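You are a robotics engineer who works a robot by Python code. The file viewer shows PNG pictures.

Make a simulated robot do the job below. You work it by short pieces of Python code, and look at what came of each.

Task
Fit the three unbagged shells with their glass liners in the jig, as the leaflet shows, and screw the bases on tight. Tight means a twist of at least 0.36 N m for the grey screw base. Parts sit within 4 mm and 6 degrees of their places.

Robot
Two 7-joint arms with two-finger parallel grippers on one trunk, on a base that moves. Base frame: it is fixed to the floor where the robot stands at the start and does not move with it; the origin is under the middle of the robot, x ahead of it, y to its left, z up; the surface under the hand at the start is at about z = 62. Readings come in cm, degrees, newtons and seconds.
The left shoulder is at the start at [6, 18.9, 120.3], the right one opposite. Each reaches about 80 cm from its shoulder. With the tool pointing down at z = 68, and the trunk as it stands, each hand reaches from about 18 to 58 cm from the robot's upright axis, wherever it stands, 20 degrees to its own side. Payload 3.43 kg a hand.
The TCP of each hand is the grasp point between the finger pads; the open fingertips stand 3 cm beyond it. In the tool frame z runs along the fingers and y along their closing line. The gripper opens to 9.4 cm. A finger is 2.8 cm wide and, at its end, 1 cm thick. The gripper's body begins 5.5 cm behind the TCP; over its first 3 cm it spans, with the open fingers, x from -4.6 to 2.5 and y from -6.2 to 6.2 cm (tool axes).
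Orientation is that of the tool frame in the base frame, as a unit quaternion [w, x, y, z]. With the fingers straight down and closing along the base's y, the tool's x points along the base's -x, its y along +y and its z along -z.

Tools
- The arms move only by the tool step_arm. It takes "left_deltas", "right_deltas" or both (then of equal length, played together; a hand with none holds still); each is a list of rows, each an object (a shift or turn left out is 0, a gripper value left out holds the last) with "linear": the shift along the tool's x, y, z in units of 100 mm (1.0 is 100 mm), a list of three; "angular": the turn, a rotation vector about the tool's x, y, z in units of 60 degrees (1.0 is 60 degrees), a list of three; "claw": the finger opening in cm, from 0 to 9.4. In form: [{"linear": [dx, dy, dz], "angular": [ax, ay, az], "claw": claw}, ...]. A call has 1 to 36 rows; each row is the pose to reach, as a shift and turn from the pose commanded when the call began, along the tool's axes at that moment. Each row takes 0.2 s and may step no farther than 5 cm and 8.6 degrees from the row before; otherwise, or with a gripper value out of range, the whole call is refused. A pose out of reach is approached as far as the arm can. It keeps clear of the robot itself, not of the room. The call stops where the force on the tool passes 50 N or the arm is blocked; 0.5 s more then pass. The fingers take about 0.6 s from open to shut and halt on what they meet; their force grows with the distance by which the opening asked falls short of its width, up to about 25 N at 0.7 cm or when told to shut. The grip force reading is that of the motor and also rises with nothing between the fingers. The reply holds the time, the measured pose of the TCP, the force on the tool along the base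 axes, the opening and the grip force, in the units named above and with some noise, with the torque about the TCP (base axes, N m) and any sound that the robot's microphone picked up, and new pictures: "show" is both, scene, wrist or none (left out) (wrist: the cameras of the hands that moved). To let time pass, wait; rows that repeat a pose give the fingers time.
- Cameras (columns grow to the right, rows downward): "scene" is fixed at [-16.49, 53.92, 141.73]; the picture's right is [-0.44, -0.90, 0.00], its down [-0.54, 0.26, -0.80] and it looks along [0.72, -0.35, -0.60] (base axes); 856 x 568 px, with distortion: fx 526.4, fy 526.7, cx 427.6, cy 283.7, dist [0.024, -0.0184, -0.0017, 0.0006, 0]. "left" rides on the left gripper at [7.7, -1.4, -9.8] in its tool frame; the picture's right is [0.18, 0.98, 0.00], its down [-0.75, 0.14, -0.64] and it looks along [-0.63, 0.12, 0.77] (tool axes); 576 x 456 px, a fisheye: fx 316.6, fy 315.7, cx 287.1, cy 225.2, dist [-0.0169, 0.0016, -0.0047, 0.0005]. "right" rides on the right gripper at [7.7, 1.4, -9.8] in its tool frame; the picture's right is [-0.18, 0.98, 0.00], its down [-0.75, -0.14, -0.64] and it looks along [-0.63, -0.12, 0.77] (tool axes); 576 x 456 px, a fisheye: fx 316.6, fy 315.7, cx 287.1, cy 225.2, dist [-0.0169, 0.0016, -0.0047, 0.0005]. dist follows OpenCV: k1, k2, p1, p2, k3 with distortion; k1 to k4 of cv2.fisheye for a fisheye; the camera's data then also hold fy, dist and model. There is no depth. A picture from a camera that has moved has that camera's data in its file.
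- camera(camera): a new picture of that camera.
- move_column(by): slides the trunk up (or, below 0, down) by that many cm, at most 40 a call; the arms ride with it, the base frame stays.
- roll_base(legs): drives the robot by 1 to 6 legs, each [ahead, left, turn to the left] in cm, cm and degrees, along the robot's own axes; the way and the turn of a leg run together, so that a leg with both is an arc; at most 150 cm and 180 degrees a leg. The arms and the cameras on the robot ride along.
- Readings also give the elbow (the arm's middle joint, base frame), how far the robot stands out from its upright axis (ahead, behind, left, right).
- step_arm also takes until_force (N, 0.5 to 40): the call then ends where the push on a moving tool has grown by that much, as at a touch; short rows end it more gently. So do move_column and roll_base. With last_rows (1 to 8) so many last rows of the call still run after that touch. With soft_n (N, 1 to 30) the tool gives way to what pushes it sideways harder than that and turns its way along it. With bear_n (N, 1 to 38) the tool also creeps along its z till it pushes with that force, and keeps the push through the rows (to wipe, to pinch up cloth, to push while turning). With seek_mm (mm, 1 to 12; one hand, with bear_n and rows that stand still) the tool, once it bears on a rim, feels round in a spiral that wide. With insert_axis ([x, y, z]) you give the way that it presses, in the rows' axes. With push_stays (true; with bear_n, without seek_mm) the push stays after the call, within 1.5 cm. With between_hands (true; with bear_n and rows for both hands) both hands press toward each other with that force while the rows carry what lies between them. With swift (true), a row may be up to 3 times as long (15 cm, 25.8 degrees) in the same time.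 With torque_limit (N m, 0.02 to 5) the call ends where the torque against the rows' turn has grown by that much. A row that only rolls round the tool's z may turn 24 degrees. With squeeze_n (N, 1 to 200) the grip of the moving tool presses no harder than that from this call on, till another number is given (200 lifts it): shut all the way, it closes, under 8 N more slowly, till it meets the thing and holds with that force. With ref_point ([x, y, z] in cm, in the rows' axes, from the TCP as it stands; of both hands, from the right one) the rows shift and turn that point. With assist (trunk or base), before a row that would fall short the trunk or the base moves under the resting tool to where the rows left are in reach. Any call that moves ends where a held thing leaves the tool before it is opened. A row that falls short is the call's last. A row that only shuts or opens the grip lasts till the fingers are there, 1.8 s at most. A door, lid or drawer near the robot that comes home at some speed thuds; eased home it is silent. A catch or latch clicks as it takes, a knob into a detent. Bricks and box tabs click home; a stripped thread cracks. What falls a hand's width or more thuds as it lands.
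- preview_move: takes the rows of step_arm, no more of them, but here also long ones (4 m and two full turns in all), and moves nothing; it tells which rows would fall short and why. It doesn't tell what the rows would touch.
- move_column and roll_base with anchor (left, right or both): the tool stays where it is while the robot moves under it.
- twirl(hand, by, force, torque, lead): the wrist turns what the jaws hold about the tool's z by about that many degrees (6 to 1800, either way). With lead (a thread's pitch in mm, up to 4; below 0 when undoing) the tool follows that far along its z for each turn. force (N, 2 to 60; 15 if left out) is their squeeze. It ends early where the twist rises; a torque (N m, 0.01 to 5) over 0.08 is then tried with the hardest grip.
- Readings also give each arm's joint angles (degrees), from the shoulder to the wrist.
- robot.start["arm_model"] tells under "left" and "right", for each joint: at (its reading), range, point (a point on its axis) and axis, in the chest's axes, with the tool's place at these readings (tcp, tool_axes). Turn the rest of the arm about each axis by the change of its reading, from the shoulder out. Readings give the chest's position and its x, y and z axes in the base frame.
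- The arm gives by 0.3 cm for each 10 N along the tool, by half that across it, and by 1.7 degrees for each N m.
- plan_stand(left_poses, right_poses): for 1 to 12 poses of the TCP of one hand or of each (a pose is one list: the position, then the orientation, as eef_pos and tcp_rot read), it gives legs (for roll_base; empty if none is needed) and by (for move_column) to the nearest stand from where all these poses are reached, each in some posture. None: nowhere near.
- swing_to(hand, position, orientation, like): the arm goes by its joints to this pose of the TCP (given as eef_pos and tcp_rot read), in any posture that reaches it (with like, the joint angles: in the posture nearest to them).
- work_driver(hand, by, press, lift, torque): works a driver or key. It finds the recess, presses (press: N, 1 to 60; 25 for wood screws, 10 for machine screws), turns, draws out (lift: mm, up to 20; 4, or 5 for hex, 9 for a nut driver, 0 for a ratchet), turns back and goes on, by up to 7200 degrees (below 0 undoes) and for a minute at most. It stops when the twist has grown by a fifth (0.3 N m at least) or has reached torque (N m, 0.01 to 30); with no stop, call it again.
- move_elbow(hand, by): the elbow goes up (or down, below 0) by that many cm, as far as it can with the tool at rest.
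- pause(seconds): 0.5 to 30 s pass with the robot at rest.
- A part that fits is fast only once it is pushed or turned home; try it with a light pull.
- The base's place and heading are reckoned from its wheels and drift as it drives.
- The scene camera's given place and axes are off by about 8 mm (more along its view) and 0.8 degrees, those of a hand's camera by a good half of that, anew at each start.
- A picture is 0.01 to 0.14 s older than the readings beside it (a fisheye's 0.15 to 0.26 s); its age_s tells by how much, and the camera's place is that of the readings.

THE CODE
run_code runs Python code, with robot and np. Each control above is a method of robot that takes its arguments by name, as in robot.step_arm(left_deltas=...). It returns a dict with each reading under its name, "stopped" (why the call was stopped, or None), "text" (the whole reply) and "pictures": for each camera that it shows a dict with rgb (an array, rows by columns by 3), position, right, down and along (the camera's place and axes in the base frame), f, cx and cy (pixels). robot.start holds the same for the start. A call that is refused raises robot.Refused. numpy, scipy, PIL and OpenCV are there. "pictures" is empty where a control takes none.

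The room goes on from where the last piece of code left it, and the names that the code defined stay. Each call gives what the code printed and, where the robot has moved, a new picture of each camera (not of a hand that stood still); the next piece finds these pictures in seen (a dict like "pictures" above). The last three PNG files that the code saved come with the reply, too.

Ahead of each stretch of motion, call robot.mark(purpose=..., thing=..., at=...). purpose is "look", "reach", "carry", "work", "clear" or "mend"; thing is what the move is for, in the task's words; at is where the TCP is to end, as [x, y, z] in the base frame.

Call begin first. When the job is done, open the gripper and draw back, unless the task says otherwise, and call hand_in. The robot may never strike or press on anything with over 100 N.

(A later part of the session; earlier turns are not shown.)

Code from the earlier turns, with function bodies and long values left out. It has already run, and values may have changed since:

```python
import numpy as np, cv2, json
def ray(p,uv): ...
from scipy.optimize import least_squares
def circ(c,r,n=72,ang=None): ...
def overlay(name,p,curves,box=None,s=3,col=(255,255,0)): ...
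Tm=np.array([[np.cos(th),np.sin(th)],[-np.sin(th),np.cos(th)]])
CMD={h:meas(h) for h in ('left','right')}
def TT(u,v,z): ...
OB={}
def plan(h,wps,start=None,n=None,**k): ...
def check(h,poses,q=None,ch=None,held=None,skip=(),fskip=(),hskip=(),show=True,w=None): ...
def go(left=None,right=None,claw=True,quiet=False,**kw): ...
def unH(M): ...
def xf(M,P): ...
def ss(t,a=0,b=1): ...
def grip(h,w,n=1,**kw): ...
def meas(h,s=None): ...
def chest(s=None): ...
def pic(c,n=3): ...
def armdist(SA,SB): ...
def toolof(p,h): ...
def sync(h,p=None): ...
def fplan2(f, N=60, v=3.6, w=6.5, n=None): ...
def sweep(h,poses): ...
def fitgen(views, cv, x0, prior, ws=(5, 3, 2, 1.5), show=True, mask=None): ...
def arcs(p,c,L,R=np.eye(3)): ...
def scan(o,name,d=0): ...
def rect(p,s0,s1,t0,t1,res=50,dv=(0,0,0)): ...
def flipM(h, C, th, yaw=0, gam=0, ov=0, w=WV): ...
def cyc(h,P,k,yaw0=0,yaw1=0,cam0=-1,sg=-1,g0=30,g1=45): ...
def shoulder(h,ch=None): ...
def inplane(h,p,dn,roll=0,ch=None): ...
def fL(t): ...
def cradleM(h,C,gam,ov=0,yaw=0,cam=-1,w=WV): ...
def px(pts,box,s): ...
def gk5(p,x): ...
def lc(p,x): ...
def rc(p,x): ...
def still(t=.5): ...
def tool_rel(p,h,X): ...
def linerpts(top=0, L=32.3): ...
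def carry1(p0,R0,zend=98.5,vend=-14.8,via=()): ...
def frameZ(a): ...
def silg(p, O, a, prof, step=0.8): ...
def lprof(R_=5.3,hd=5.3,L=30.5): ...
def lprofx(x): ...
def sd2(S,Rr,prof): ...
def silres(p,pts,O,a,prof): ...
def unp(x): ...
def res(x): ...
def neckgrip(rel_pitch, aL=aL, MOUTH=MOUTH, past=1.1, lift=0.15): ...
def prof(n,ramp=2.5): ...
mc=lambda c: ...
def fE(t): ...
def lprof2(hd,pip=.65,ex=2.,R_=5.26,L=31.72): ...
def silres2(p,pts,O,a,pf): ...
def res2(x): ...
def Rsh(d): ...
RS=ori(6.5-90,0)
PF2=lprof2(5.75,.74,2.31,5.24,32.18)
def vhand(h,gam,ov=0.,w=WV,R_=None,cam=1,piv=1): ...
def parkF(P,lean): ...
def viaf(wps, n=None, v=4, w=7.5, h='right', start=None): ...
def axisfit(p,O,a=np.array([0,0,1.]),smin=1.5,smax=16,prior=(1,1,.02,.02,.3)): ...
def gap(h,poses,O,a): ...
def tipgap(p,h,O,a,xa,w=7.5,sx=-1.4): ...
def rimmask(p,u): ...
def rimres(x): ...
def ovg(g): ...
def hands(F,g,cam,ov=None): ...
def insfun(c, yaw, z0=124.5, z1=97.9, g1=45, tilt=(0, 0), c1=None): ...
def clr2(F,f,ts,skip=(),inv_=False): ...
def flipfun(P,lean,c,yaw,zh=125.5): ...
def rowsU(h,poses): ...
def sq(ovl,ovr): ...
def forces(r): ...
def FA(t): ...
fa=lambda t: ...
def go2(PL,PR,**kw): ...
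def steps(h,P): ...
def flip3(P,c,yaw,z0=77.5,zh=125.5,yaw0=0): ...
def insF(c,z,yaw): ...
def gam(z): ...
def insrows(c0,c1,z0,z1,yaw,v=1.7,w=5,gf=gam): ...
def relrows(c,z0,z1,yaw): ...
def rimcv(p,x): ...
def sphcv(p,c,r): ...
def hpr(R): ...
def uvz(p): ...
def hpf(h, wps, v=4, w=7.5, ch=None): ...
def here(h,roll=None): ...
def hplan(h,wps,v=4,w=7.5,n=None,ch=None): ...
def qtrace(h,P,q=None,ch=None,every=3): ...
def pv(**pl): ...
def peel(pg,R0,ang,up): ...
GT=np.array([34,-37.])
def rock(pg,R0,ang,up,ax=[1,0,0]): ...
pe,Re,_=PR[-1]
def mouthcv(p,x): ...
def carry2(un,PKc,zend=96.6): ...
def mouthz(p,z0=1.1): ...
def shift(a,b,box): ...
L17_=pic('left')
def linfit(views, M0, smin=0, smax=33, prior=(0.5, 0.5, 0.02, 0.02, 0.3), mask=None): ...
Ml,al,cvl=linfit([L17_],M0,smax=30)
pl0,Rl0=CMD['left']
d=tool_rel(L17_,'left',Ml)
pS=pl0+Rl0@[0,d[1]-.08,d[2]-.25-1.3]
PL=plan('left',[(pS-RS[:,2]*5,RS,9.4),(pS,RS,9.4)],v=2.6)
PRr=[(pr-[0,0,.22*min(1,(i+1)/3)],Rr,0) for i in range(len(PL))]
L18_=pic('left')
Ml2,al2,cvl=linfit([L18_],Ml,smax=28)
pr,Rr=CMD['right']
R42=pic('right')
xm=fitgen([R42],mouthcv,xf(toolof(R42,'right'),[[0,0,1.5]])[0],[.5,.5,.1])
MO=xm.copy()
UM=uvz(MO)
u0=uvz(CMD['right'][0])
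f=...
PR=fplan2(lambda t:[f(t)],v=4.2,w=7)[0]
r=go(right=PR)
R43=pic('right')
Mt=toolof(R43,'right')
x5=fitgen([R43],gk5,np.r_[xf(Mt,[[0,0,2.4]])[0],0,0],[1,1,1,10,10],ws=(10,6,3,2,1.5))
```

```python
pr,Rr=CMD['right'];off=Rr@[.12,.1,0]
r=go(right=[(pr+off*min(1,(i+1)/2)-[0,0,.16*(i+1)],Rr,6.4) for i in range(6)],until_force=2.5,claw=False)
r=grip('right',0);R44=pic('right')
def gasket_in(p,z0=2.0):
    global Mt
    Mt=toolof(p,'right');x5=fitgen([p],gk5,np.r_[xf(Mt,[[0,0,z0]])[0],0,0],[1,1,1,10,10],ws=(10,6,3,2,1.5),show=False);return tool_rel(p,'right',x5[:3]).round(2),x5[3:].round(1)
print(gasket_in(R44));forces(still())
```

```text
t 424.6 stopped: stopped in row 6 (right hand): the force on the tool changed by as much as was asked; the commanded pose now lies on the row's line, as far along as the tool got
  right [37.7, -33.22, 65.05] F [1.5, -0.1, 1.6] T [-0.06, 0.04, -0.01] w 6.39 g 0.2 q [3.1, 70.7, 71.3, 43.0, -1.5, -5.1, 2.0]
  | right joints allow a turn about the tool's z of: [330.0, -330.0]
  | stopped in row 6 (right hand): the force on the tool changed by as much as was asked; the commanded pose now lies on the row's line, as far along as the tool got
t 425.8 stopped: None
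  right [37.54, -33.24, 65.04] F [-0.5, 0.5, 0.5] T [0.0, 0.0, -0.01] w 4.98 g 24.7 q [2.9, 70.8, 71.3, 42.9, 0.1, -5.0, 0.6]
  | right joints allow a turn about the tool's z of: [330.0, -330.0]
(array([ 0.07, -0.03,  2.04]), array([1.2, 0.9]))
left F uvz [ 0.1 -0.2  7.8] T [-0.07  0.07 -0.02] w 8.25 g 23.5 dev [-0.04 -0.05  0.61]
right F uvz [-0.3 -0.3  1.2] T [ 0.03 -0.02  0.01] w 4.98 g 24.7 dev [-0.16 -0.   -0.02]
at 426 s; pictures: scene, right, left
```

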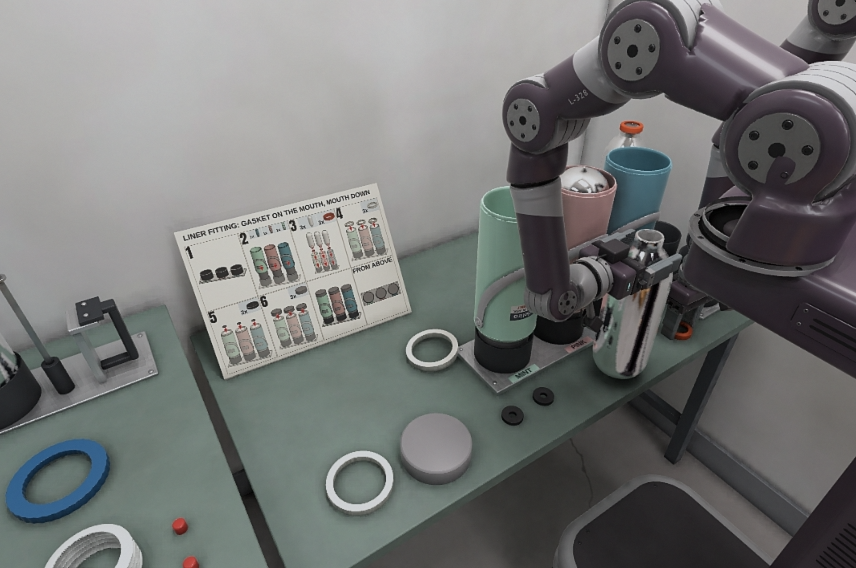

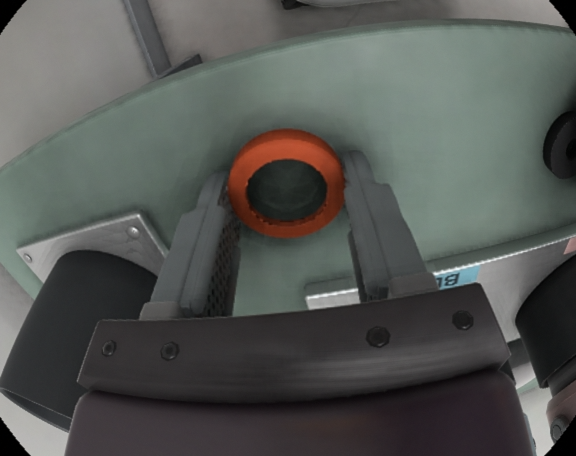

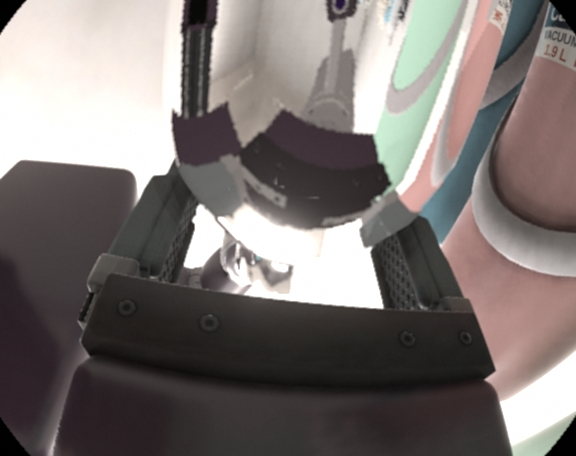

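```python
u0=uvz(CMD['right'][0])
f=hpf('right',[(u0,1,0,90,0,0),((*GT,74),1,0,90,0,0),((33.8,-33,90),1,0,90,0,0),((33.6,-23,99.7),1,0,90,0,0),((UM[0],UM[1],98.6),1,0,90,0,0)])
PR=fplan2(lambda t:[f(t)],v=4,w=7)[0];check('right',PR,w=5);print(steps('right',PR))
robot.mark(purpose='carry',thing='orange gasket of glass liner 2',at=[float(a) for a in TT(UM[0],UM[1],96.2)])
r=go(right=PR);forces(still());R45=pic('right');print(gasket_in(R45),chest()[0])
overlay('a.png',R45,[circ(MO,2.2,36)],(200,80,380,260),6);print(tool_rel(R45,'right',MO).round(2))
```

```text
right n 14 ikerr 0.00 qend [-41.  -1.  64.  91.   0.  25.  -0.] qmin [-41. -10.  64.  45.  -0.  -5.  -0.] qmax [  3.  67.  83. 102.   0.  25.   0.] 
    [(('fing', 'table'), (0.7, 0)), (('fing', 'linP'), (1.6, 13)), (('body', 'rack1'), (3.5, 0)), (('body', 'blueJ'), (3.6, 4)), (('arm', 'blueJ'), (4.6, 0))]
(np.float64(6.9), np.float64(3.9))
t 429.5 stopped: None
  right [35.32, -12.61, 98.47] F [0.1, 0.8, -0.1] T [-0.01, 0.0, 0.01] w 4.98 g 24.7 q [-40.7, 6.3, 66.2, 88.4, -0.3, 19.3, 0.6]
  | right joints allow a turn about the tool's z of: [170.0, -170.0]
left F uvz [ 0.4  0.1 13.3] T [-0.16 -0.06  0.04] w 8.1 g 24.3 dev [-0.11 -0.03  0.68]
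right F uvz [-0.6  0.5  0.2] T [-0.   -0.01  0.  ] w 4.98 g 25.0 dev [-0.33 -0.08  0.02]
(array([0.3 , 0.02, 1.7 ]), array([ 3.9, -0.4])) [  6.57769851 -16.09311984 126.14      ]
[-0.12 -0.07  4.98]
at 430 s; pictures: scene, right, a.png
```

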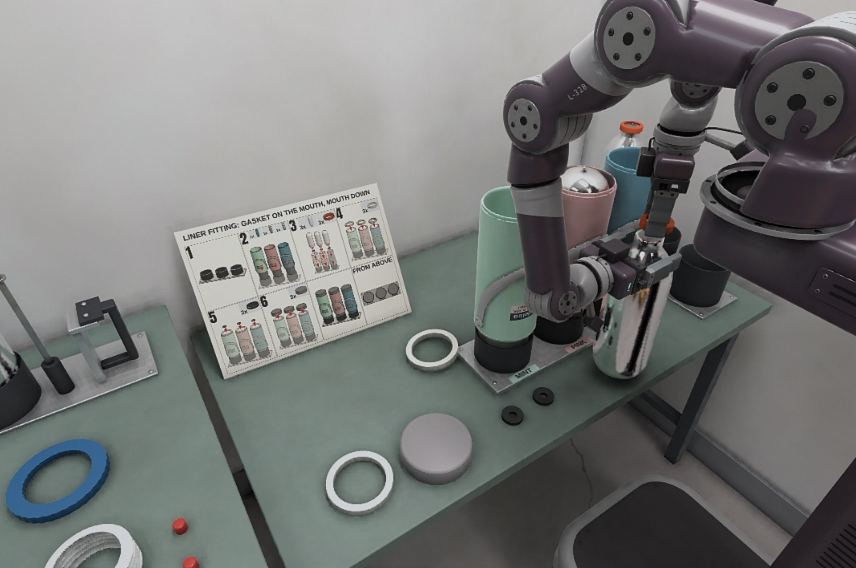

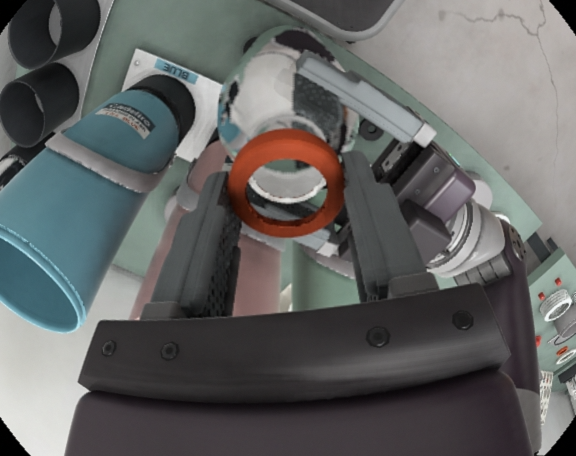

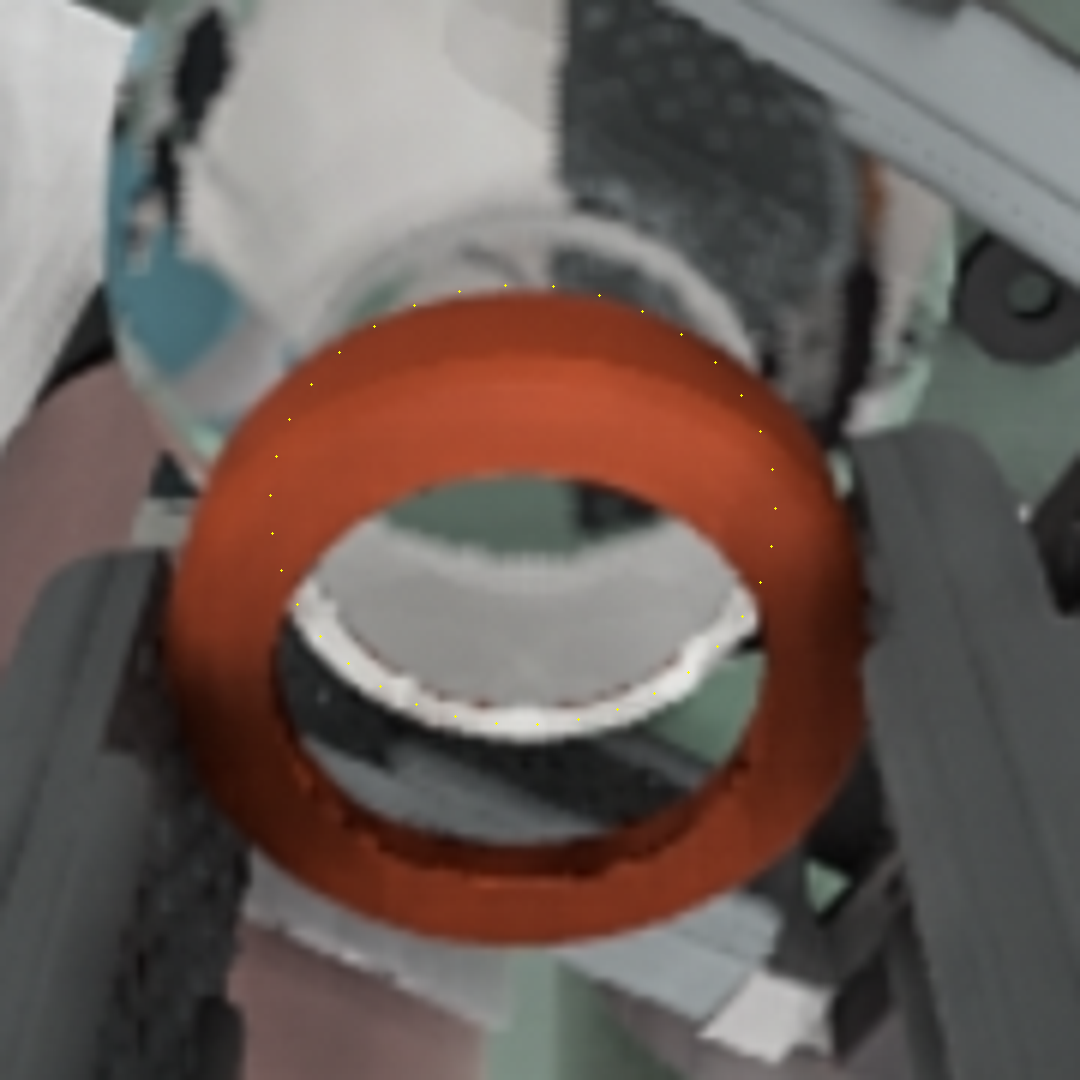

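```python
def mouth_thru(p,zt,x0=(0,0),amax=45):
    Mt=toolof(p,'right');cv=lambda p,x:arcs(p,xf(Mt,[[x[0],x[1],zt]])[0],[(2.2,0,'f',amax)])
    x=fitgen([p],cv,x0,[.5,.5],ws=(2.5,1.5,1.2),show=False);return x.round(2),cv(p,x)[0]
zt=meas('right')[0][2]-93.68;m,cvm=mouth_thru(R45,zt,(-.25,-.05));print(zt,m)
pr,Rr=CMD['right'];pm=pr+Rr@[m[0]-.07,m[1]+.03,zt-3.0-.35]
r=go(right=plan('right',[(pm,Rr,0)],v=1));still();R46=pic('right');zt=meas('right')[0][2]-93.68;m,cvm=mouth_thru(R46,zt,(0.05,0));print(zt,m)
overlay('a.png',R46,[cvm],(200,80,380,260),6)
```

```text
4.939999999999969 [-0.31 -0.1 ]
t 431.3 stopped: None
  right [35.56, -12.42, 96.93] F [0.5, -0.2, -0.4] T [-0.03, -0.01, 0.03] w 4.98 g 24.9 q [-40.6, 9.6, 66.9, 86.0, 0.1, 17.5, 0.0]
  | right joints allow a turn about the tool's z of: [170.0, -170.0]
3.2499999999999716 [-0.02  0.15]
at 432 s; pictures: scene, right, a.png
```

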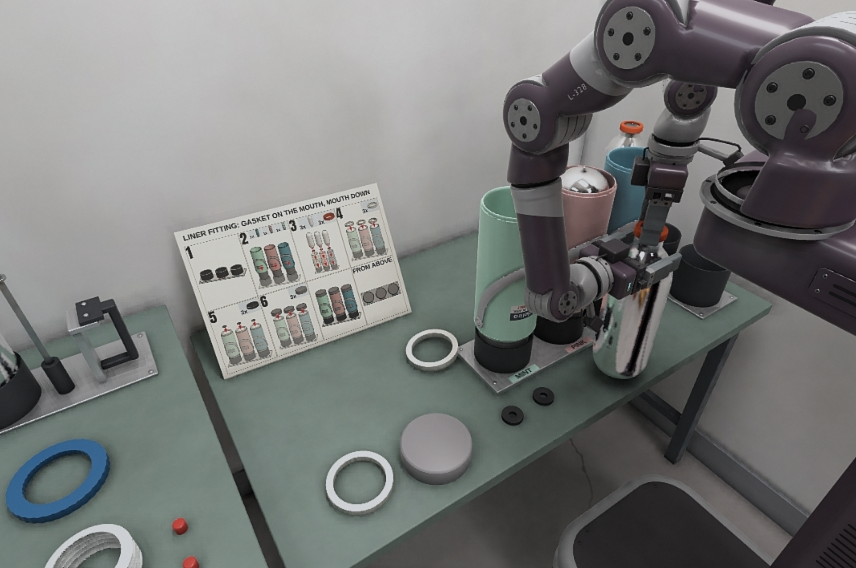

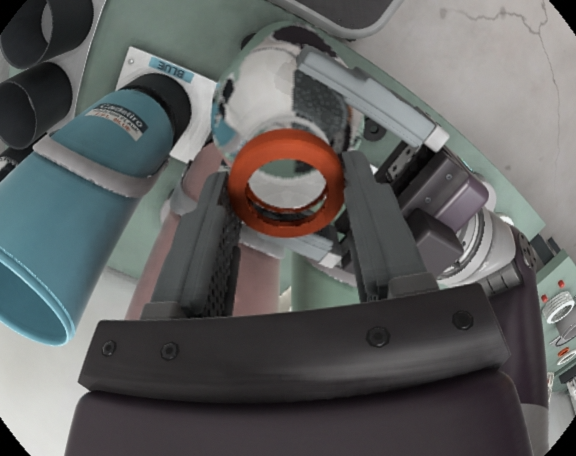

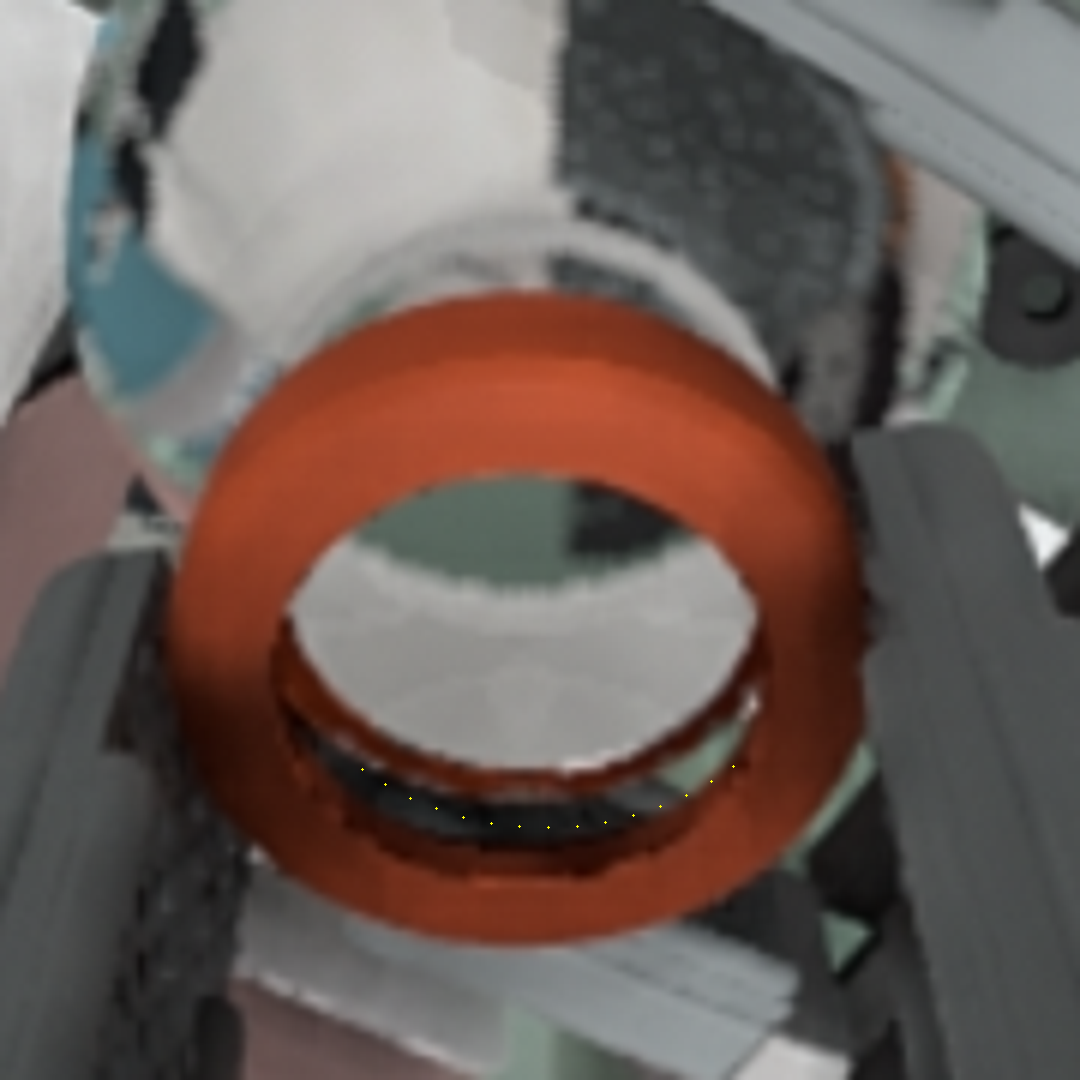

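```python
m,cvm=mouth_thru(R46,zt,(0.25,-.02),amax=35);print(m)
pr,Rr=CMD['right'];pm=pr+Rr@[np.clip(m[0]-.07,-.1,.13),0,.15]
robot.mark(purpose='work',thing='orange gasket of glass liner 2',at=[float(a) for a in TT(UM[0],UM[1],96.1)])
r=go(right=[(pm,Rr,0)],quiet=True);r=go(right=[(pm,Rr,0)]*8,bear_n=8,claw=False);forces(still());R47=pic('right');print(gasket_in(R47),meas('right')[0])
overlay('a.png',R47,[],(200,80,380,260),6)
```

```text
[ 0.27 -0.05]
t 434.3 stopped: None
  right [35.45, -12.43, 95.88] F [0.0, -1.4, 6.1] T [0.01, 0.17, 0.02] w 4.98 g 25.0 q [-40.5, 11.7, 67.4, 84.6, 0.9, 16.5, -0.8]
  | right joints allow a turn about the tool's z of: [170.0, -170.0]
  | heard: snap
left F uvz [-0.2  1.3 13.5] T [-0.12 -0.01  0.01] w 8.1 g 24.6 dev [-0.14  0.    0.67]
right F uvz [-0.2 -1.1  7.5] T [-0.05  0.14 -0.04] w 4.98 g 25.1 dev [ 0.01 -0.01  0.  ]
(array([ 0.2 , -0.01,  1.84]), array([3.5, 0. ])) [ 35.28416215 -12.00852129  95.88      ]
at 435 s; pictures: scene, right, left, a.png
```

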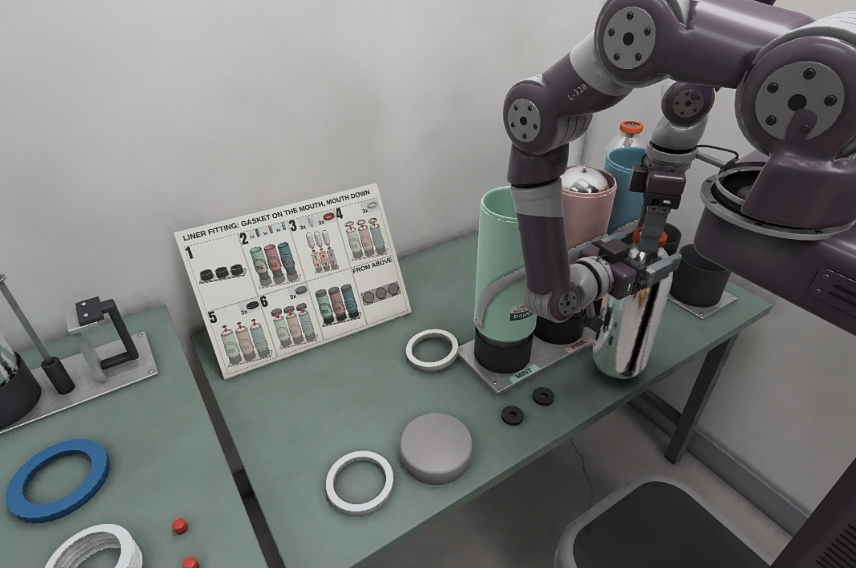

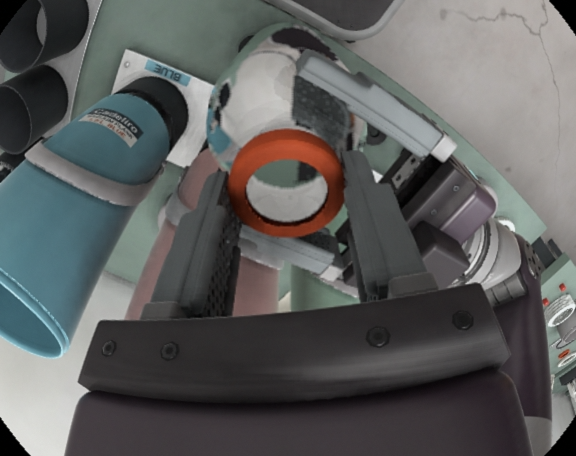

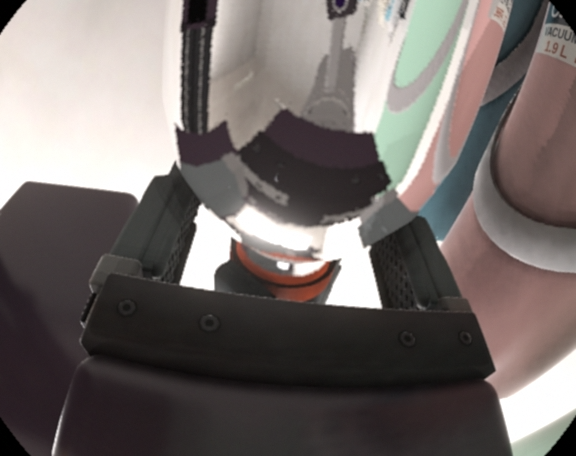

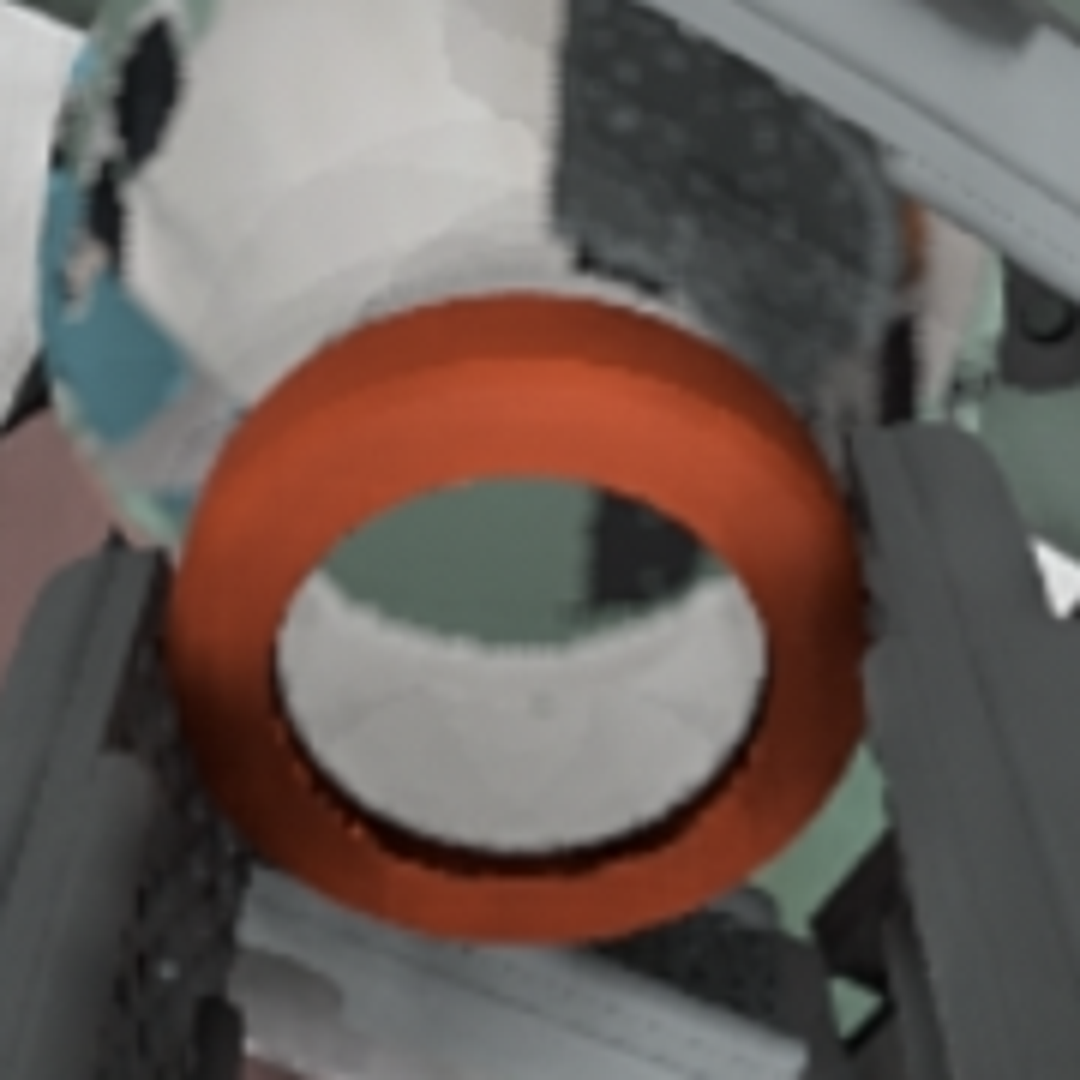

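```python
CPk=np.array([33.2,-16.2]);FR=parkF(CPk,3.5)@vhand('right',35,0,cam=-1);uf=uvz(FR[:3,3]);af=hpr(FR[:3,:3]);print(uf,af)
u0=uvz(CMD['right'][0])
def tofork(u0,uf,af,back=2.5):
    return [((u0[0],u0[1],u0[2]+.2),1,0,90,0,6.2),((u0[0],u0[1]-.3,99),1,0,90,0,6.6),((33.6,-24,98.5),1,0,87,0,7),((34,-31,90),1,0,70,0,7.5),((33.6,-30,80),0,62,52,0,7.5),((uf[0],uf[1]-back,uf[2]+.3),0,af[0],af[1],0,7.5)]
PR=hplan('right',tofork(u0,uf,af),v=4,w=7.5);check('right',PR);qtrace('right',PR,every=2);print(steps('right',PR),armdist(sweep('left',[(*CMD['left'],8.1)]*len(PR)),sweep('right',PR)));pv(right=PR)
```

```text
[ 33.2  -23.73  71.53] [96.5 31.5 -0. ]
right n 21 ikerr 0.01 qend [  20.   95.   50.   37. -108.  -58.   -3.] qmin [ -40.   -3.   50.   37. -108.  -58.  -21.] qmax [ 22.  95.  95. 100.   1.  19.   1.] 
    [(('fing', 'linP'), (0.8, 0)), (('body', 'blueJ'), (2.3, 20)), (('fing', 'blueJ'), (2.6, 13)), (('body', 'cupB'), (4.4, 20)), (('body', 'linP'), (4.5, 8))]
    0 [ 34. -16.  97.] [-40.   9.  67.  87.   0.  18.  -0.] 0.0
    2 [ 34. -21.  99.] [-32.   0.  69.  95.   0.  14.  -0.] 0.0
    4 [ 34. -27.  96.] [-19.  -3.  77. 100.  -1.  -2.   1.] 0.01
    6 [ 34. -31.  90.] [-11.   3.  94.  89.  -0. -26.   0.] 0.01
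    8 [ 34. -31.  84.] [ -8.  27.  95.  76.  -5. -48.  -3.] 0.0
    10 [ 34. -30.  83.] [  2.  34.  94.  71. -23. -50. -13.] 0.0
    12 [ 34. -30.  81.] [ 12.  41.  91.  65. -41. -47. -20.] 0.0
    14 [ 34. -30.  79.] [ 19.  52.  85.  59. -62. -45. -21.] 0.0
    16 [ 33. -29.  77.] [ 22.  67.  74.  52. -82. -46. -17.] 0.0
    18 [ 33. -27.  74.] [  21.   84.   59.   43. -100.  -52.   -8.] 0.0
    20 [ 33. -26.  72.] [  20.   95.   50.   37. -108.  -58.   -3.] 0.0
(np.float64(7.3), np.float64(3.9)) 2.8460914394048284
every row is in reach
at 435 s; pictures: scene
```

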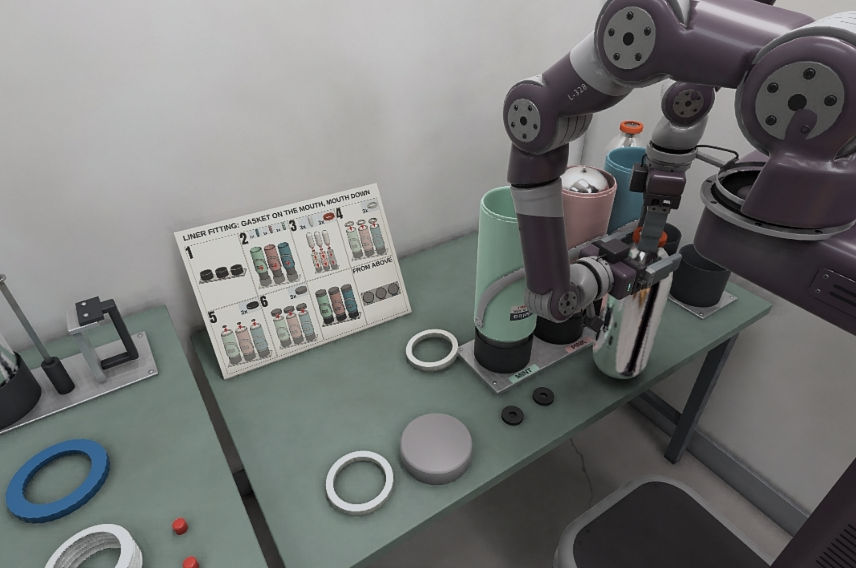

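```python
W=tofork(u0,uf,af);W[3]=((34,-31,90),1,0,74,0,7.5);W[4]=((33.6,-30,80),0,62,55,0,7.5);PR=hplan('right',W,v=4,w=7.5)
pr,Rr=CMD['right'];robot.mark(purpose='reach',thing='glass liner 2',at=[float(a) for a in FR[:3,3]])
r=go(right=[(pr,Rr,6.0)]+PR);forces(still());R48=pic('right');S21=pic('scene');L19_=pic('left');print(chest()[0])
O=TT(*CPk,62.0);xa=axisfit(R48,O);print(uvz(O+[xa[0],xa[1],xa[4]]),np.degrees(Tm@xa[2:4]).round(1),tipgap(R48,'right',O,np.array([0,0,1.]),xa))
b_=np.array([xa[2],xa[3],1]);overlay('a.png',R48,[silg(R48,O+[xa[0],xa[1],xa[4]],b_/np.linalg.norm(b_),PF2,.5)[0]],(120,0,460,340),3)
Ms,as_,cvs=linfit([S21],MO,smax=26);print(uvz(Ms),np.degrees(Tm@as_[:2]).round(1))
```

```text
t 440.6 stopped: None
  right [35.95, -22.85, 71.38] F [0.3, -0.8, 0.7] T [0.0, -0.03, -0.03] w 7.46 g 0.1 q [19.7, 85.1, 55.6, 45.1, -106.2, -56.7, -7.1]
  | right joints allow a turn about the tool's z of: [180.0, -180.0]
left F uvz [ 0.3 -0.  14.4] T [-0.08 -0.03 -0.01] w 8.09 g 24.1 dev [-0.06 -0.22  0.68]
right F uvz [0.1 0.2 0. ] T [0.02 0.01 0.02] w 7.46 g 0.1 dev [-0.01 -0.11 -0.44]
[  6.7868442  -16.03965884 122.64      ]
fit [ 0.26  0.46 -0.02 -0.03  0.1 ] cost 0.70 48
[ 33.51 -15.78  62.1 ] [-1.2 -1.4] (array([9.14, 9.03]), array([2.86, 2.85]))
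fit [ 0.03 -0.29  0.01  0.02  0.02] cost 0.36 80
[ 33.63 -16.43  93.76] [0.6 1.3]
at 441 s; pictures: scene, right, a.png
```

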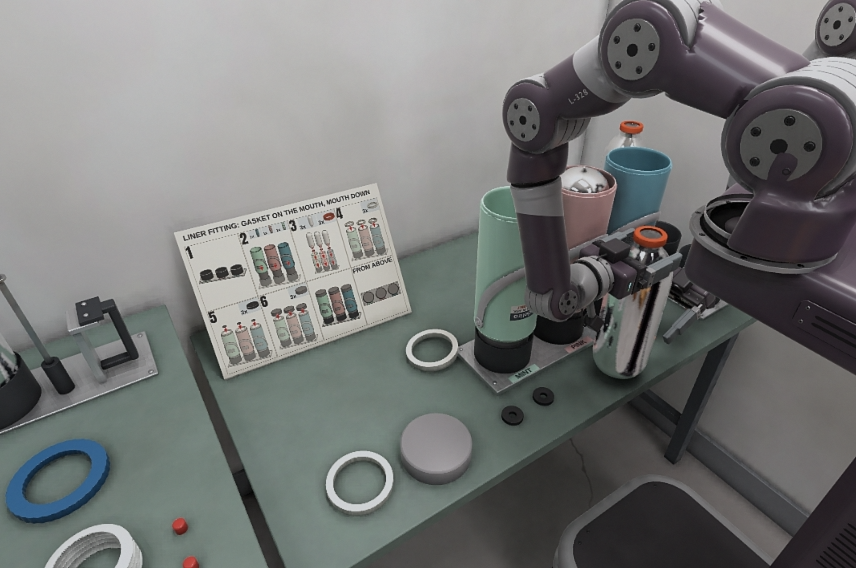

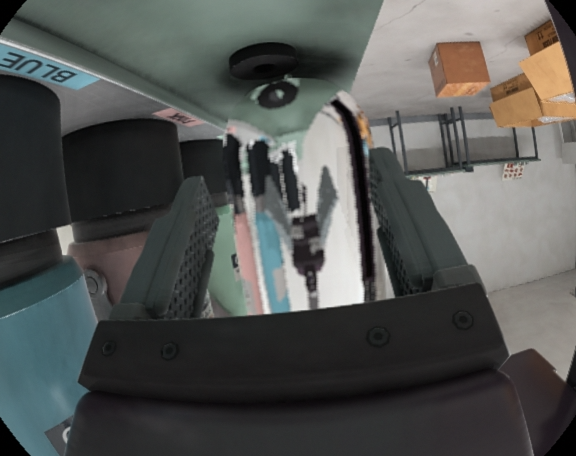

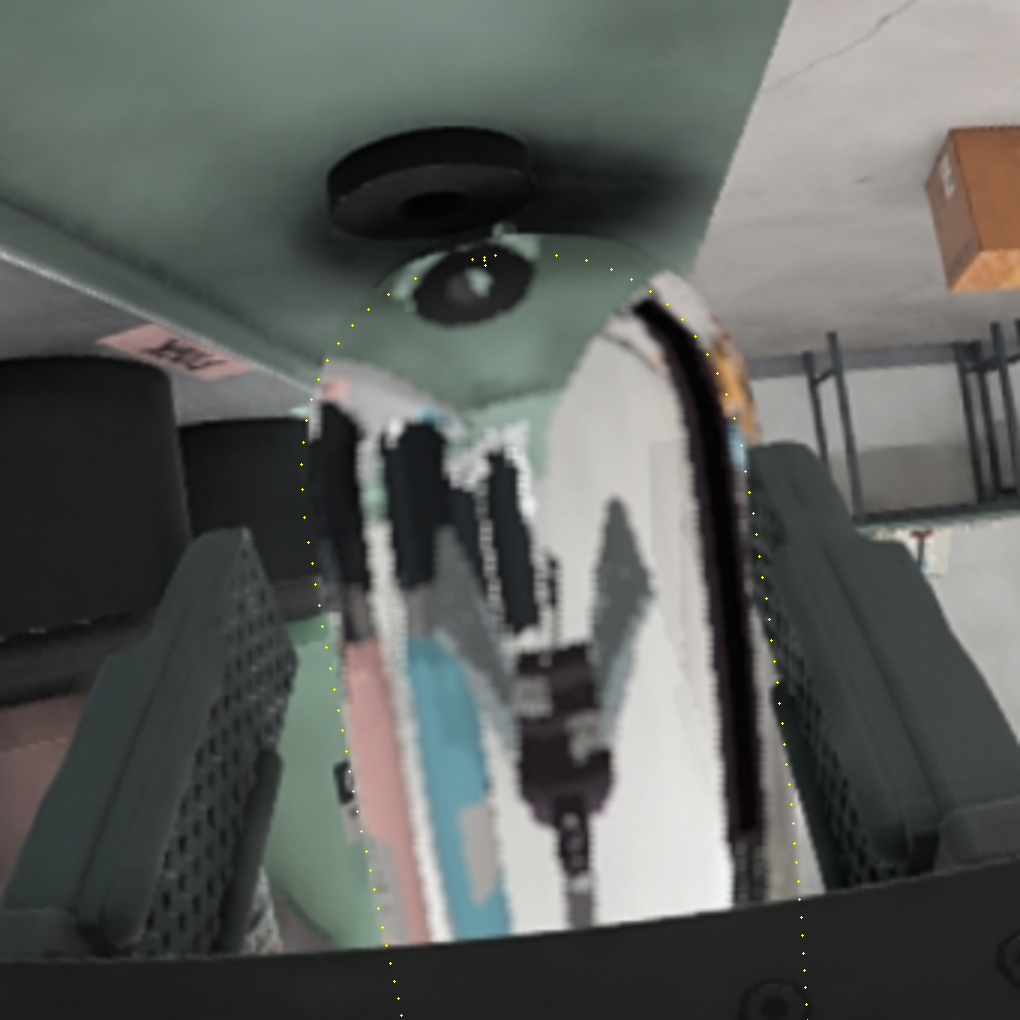

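```python
pts=px([(765,470),(748,400),(720,325),(672,275),(610,243),(560,234),(440,250),(395,275),(345,330),(318,400),(312,470),(320,560),(345,700),(385,930),(822,885),(800,790)],(120,0),3)
def silfit(p,pts,O,prior=(1,1,.01,.01,.5),a0=(0,0)):
    d=ray(p,pts);S=np.arange(0,30,.02);rr=np.interp(S,PF2[:,0],PF2[:,1],left=0)
    def res(x):
        a=np.array([x[2],x[3],1.]);a/=np.linalg.norm(a);o=O+[x[0],x[1],x[4]];t=np.arange(5,45,.03);X=p['position']-o+d[:,None]*t[None,:,None];s=X@a;r=np.linalg.norm(X-s[...,None]*a,axis=2)
        g=np.where(s<5.99,np.hypot(r,s-5.99)-5.24,r-np.interp(s,PF2[:,0],PF2[:,1]).clip(0)*(s>7)-5.24*(s<=7));return np.r_[g.min(1)/.05,(x-[0,0,*a0,0])/np.array(prior)]
    s=least_squares(res,np.r_[0,0,a0,0.],loss='soft_l1',diff_step=1e-3,x_scale=prior);print('res',(s.fun[:len(d)]*.05).round(2));return s.x
xa=silfit(R48,pts,O);print(uvz(O+[xa[0],xa[1],xa[4]]),np.degrees(Tm@xa[2:4]).round(1),tipgap(R48,'right',O,np.array([0,0,1.]),xa),uvz(toolof(R48,'right')[:3,3]),uvz(meas('right')[0]),hpr(meas('right')[1]).round(1))
b_=np.array([xa[2],xa[3],1]);overlay('a.png',R48,[silg(R48,O+[xa[0],xa[1],xa[4]],b_/np.linalg.norm(b_),PF2,.5)[0]],(120,0,460,340),3)
```

```text
res [-0.01 -0.13  0.02  0.03  0.   -0.06  0.    0.04  0.01 -0.07 -0.06  0.04
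 -0.01  0.04  0.36 -0.03]
[ 32.99 -16.28  61.61] [-0.  -0.5] (array([9.44, 9.48]), array([2.37, 2.69])) [ 33.3  -26.46  71.39] [ 33.19 -26.34  71.39] [96.2 31.6 -0.4]
at 441 s; pictures: a.png
```

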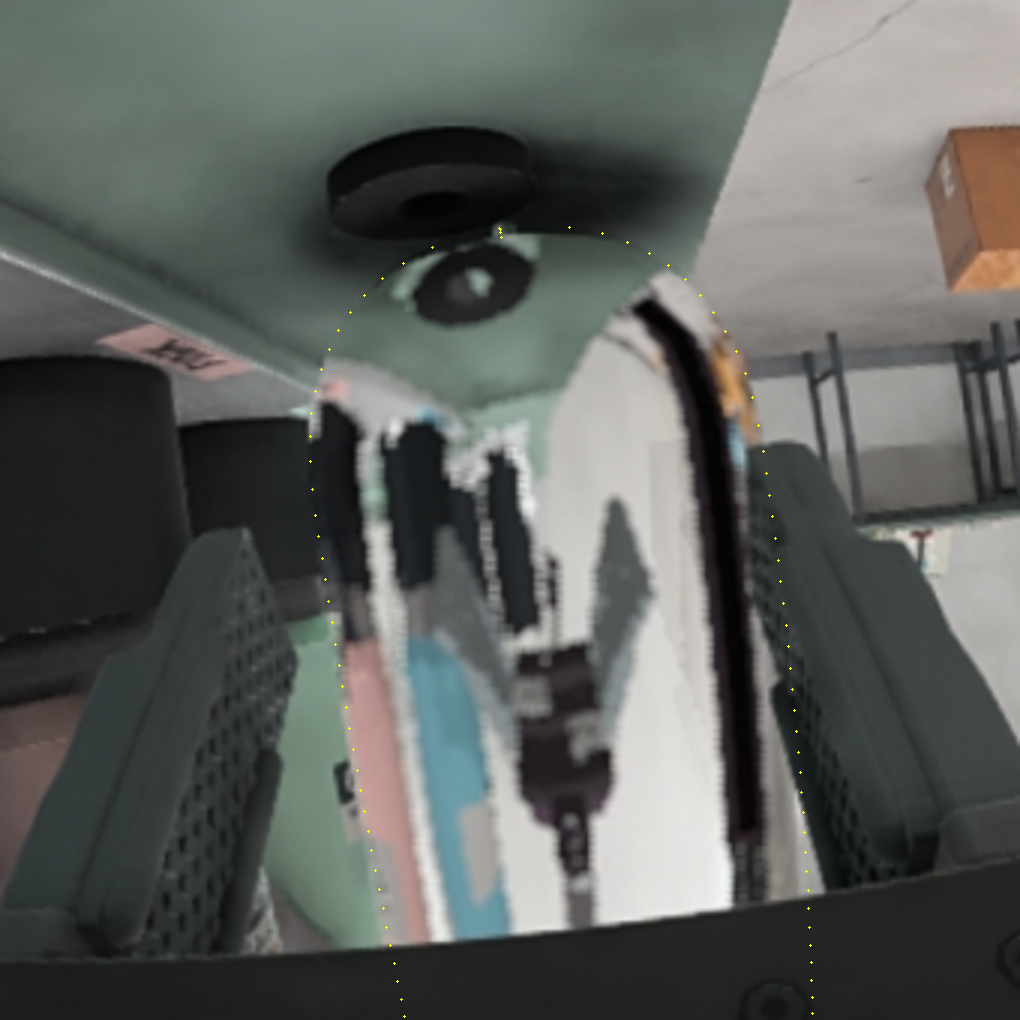

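```python
CPk=np.array([32.95,-16.05]);FR=parkF(CPk,3.5)@vhand('right',35,0,cam=-1)
PR=plan('right',[(*unH(FR),7.5)],v=.7);n=len(PR);pl,Rl=CMD['left'];dl=TT(-.5,-1.6,0)
PL=[(pl+dl*s,Rl,0) for s in ss(np.arange(1,n+1)/n)];print(n)
r=go(left=PL,right=PR,claw=False);forces(still());R49=pic('right')
overlay('a.png',R49,[],(120,0,460,340),3)
```

```text
6
t 442.7 stopped: None
  left [34.72, -13.38, 90.73] F [2.6, 0.6, 15.6] T [-0.1, -0.31, 0.0] w 8.05 g 24.0 q [4.5, 71.8, 45.0, 82.5, -94.1, -89.2, -20.2]
  right [35.43, -20.31, 71.21] F [-3.0, -2.5, 0.2] T [-0.02, -0.04, 0.21] w 7.51 g 1.2 q [13.8, 85.2, 56.9, 44.9, -99.9, -56.9, -8.4]
  | left joints allow a turn about the tool's z of: [170.0, -190.0]
  | right joints allow a turn about the tool's z of: [190.0, -180.0]
left F uvz [ 2.  -0.2 15.5] T [-0.14 -0.34 -0.01] w 8.05 g 23.7 dev [-0.03 -0.11  0.68]
right F uvz [-2.2 -2.5 -0.3] T [-0.01 -0.02  0.17] w 7.5 g 1.2 dev [-0.07 -0.16 -0.28]
at 443 s; pictures: scene, right, left, a.png
```

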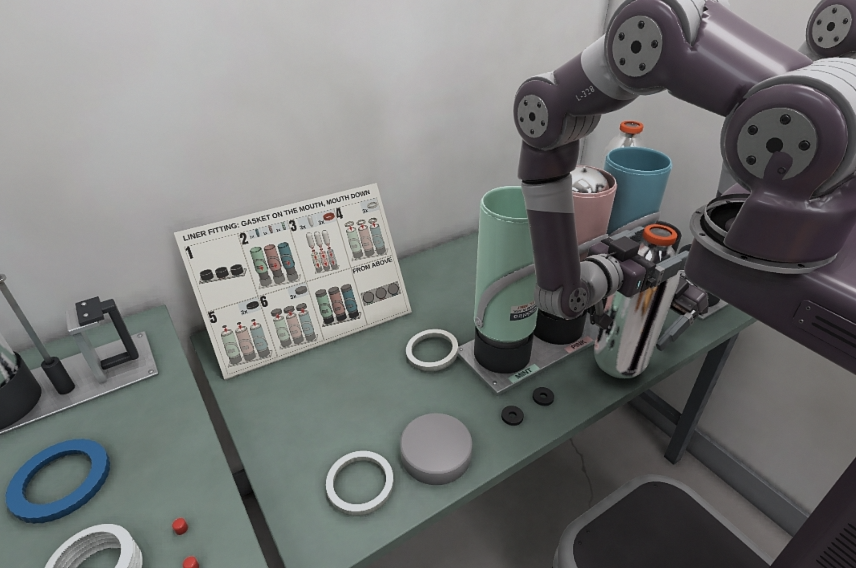

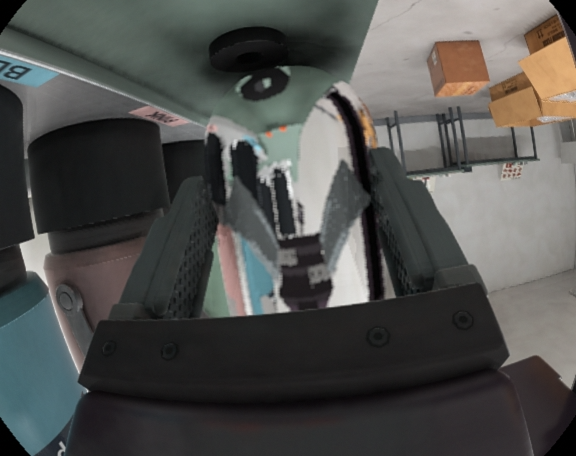

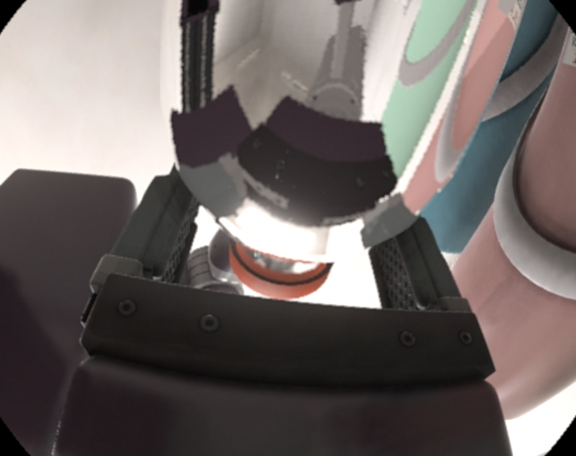

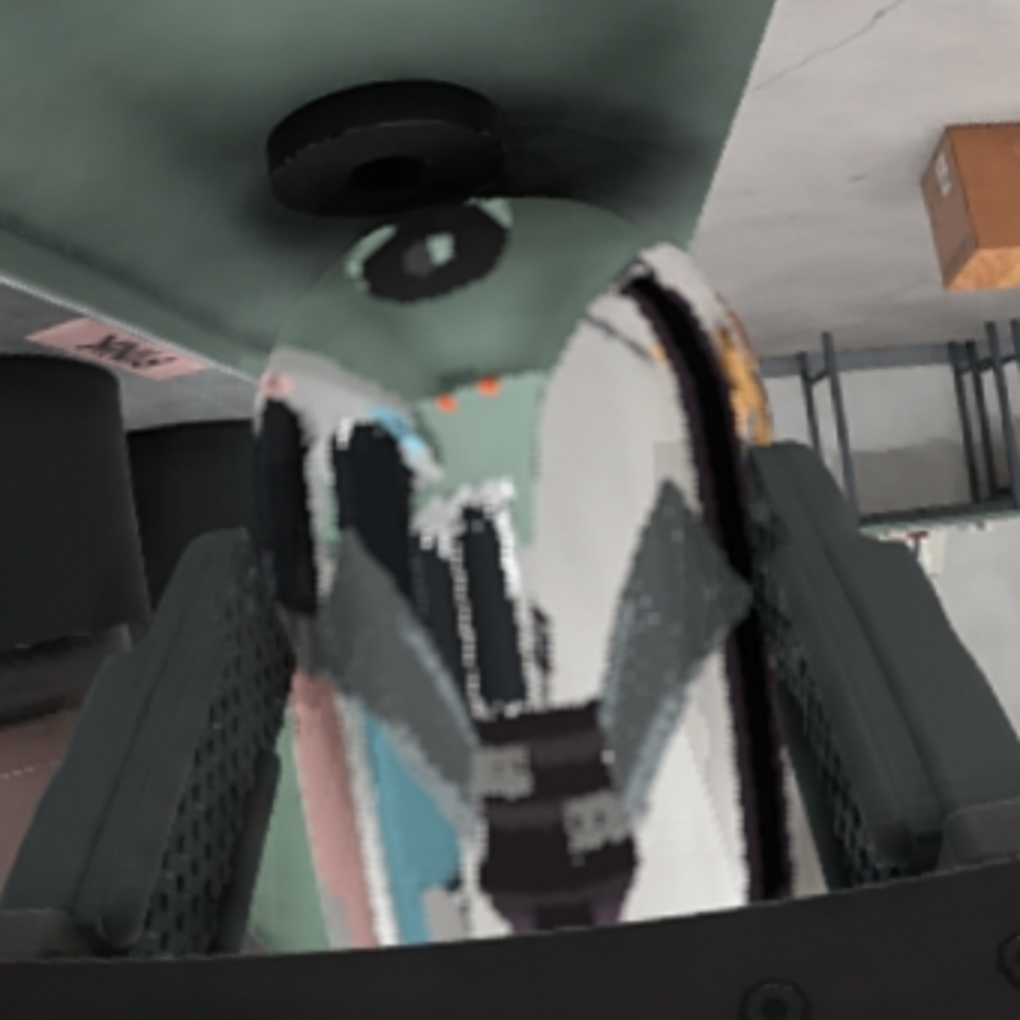

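```python
CPk=CPk+[-.15,0];FR=parkF(CPk,3.5)@vhand('right',35,0,cam=-1);pl,Rl=CMD['left']
r=go(left=[(pl,Rl,0),(pl+TT(.1,0,0),Rl,8.7),(pl+TT(.15,0,.3),Rl,9.4),(pl+TT(.15,0,.6),Rl,9.4)],right=[(*unH(FR),7.5)]*4,claw=('left',));forces(still());R50=pic('right');L20_=pic('left');S22=pic('scene')
Ms,as_,cvs=linfit([S22],MO+TT(-.5,-1.8,0),smax=26,prior=(1,1,.1,.1,.3));print(uvz(Ms),np.degrees(Tm@as_[:2]).round(1))
overlay('a.png',R50,[],(120,0,460,340),3);overlay('b.png',S22,[cvs(S22)],(560,200,720,390),5)
```

```text
t 445.0 stopped: None
  left [34.68, -13.31, 90.97] F [0.6, 0.1, -0.3] T [0.0, -0.02, -0.02] w 9.4 g 0.0 q [4.5, 71.0, 45.1, 83.4, -93.9, -88.9, -19.8]
  right [35.41, -20.36, 71.23] F [0.1, -0.2, 0.3] T [0.0, 0.01, 0.02] w 7.47 g 0.2 q [14.0, 84.8, 57.4, 45.2, -99.3, -56.9, -9.0]
  | left joints allow a turn about the tool's z of: [170.0, -190.0]
  | right joints allow a turn about the tool's z of: [190.0, -180.0]
left F uvz [-0.1 -0.1 -0.1] T [ 0.01 -0.01 -0.02] w 9.4 g 0.1 dev [-0.21 -0.03  0.31]
right F uvz [-0.2 -0.6 -0.1] T [ 0.02 -0.01  0.  ] w 7.47 g 0.1 dev [ 0.08 -0.23 -0.3 ]
Traceback (most recent call last):
  File "code287", line 3, in <module>
    Ms,as_,cvs=linfit([S22],MO+TT(-.5,-1.8,0),smax=26,prior=(1,1,.1,.1,.3));print(uvz(Ms),np.degrees(Tm@as_[:2]).round(1))
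               ~~~~~~^^^^^^^^^^^^^^^^^^^^^^^^^^^^^^^^^^^^^^^^^^^^^^^^^^^^^^
  File "code275", line 8, in linfit
    x=fitgen(views,cv,np.zeros(5),prior,ws=(5,3,2,1.5),mask=mask);a=np.array([x[2],x[3],1.]);return M0+[x[0],x[1],x[4]],a/np.linalg.norm(a),(lambda p:cv(p,x)[0])
  File "code141", line 16, in fitgen
    s=least_squares(res,x);x=s.x
  File "code141", line 14, in res
    e=(((proj(p,cv(p,x)[0])-u)*n).sum(1)-par['eb']*sg_)[ok];r.append(np.sign(e)*np.sqrt(np.log1p((e/0.7)**2)))
         ~~~~~~~~~~~~~~~~~~^~
ValueError: operands could not be broadcast together with shapes (98,2) (96,2)
at 446 s; pictures: scene, left
```

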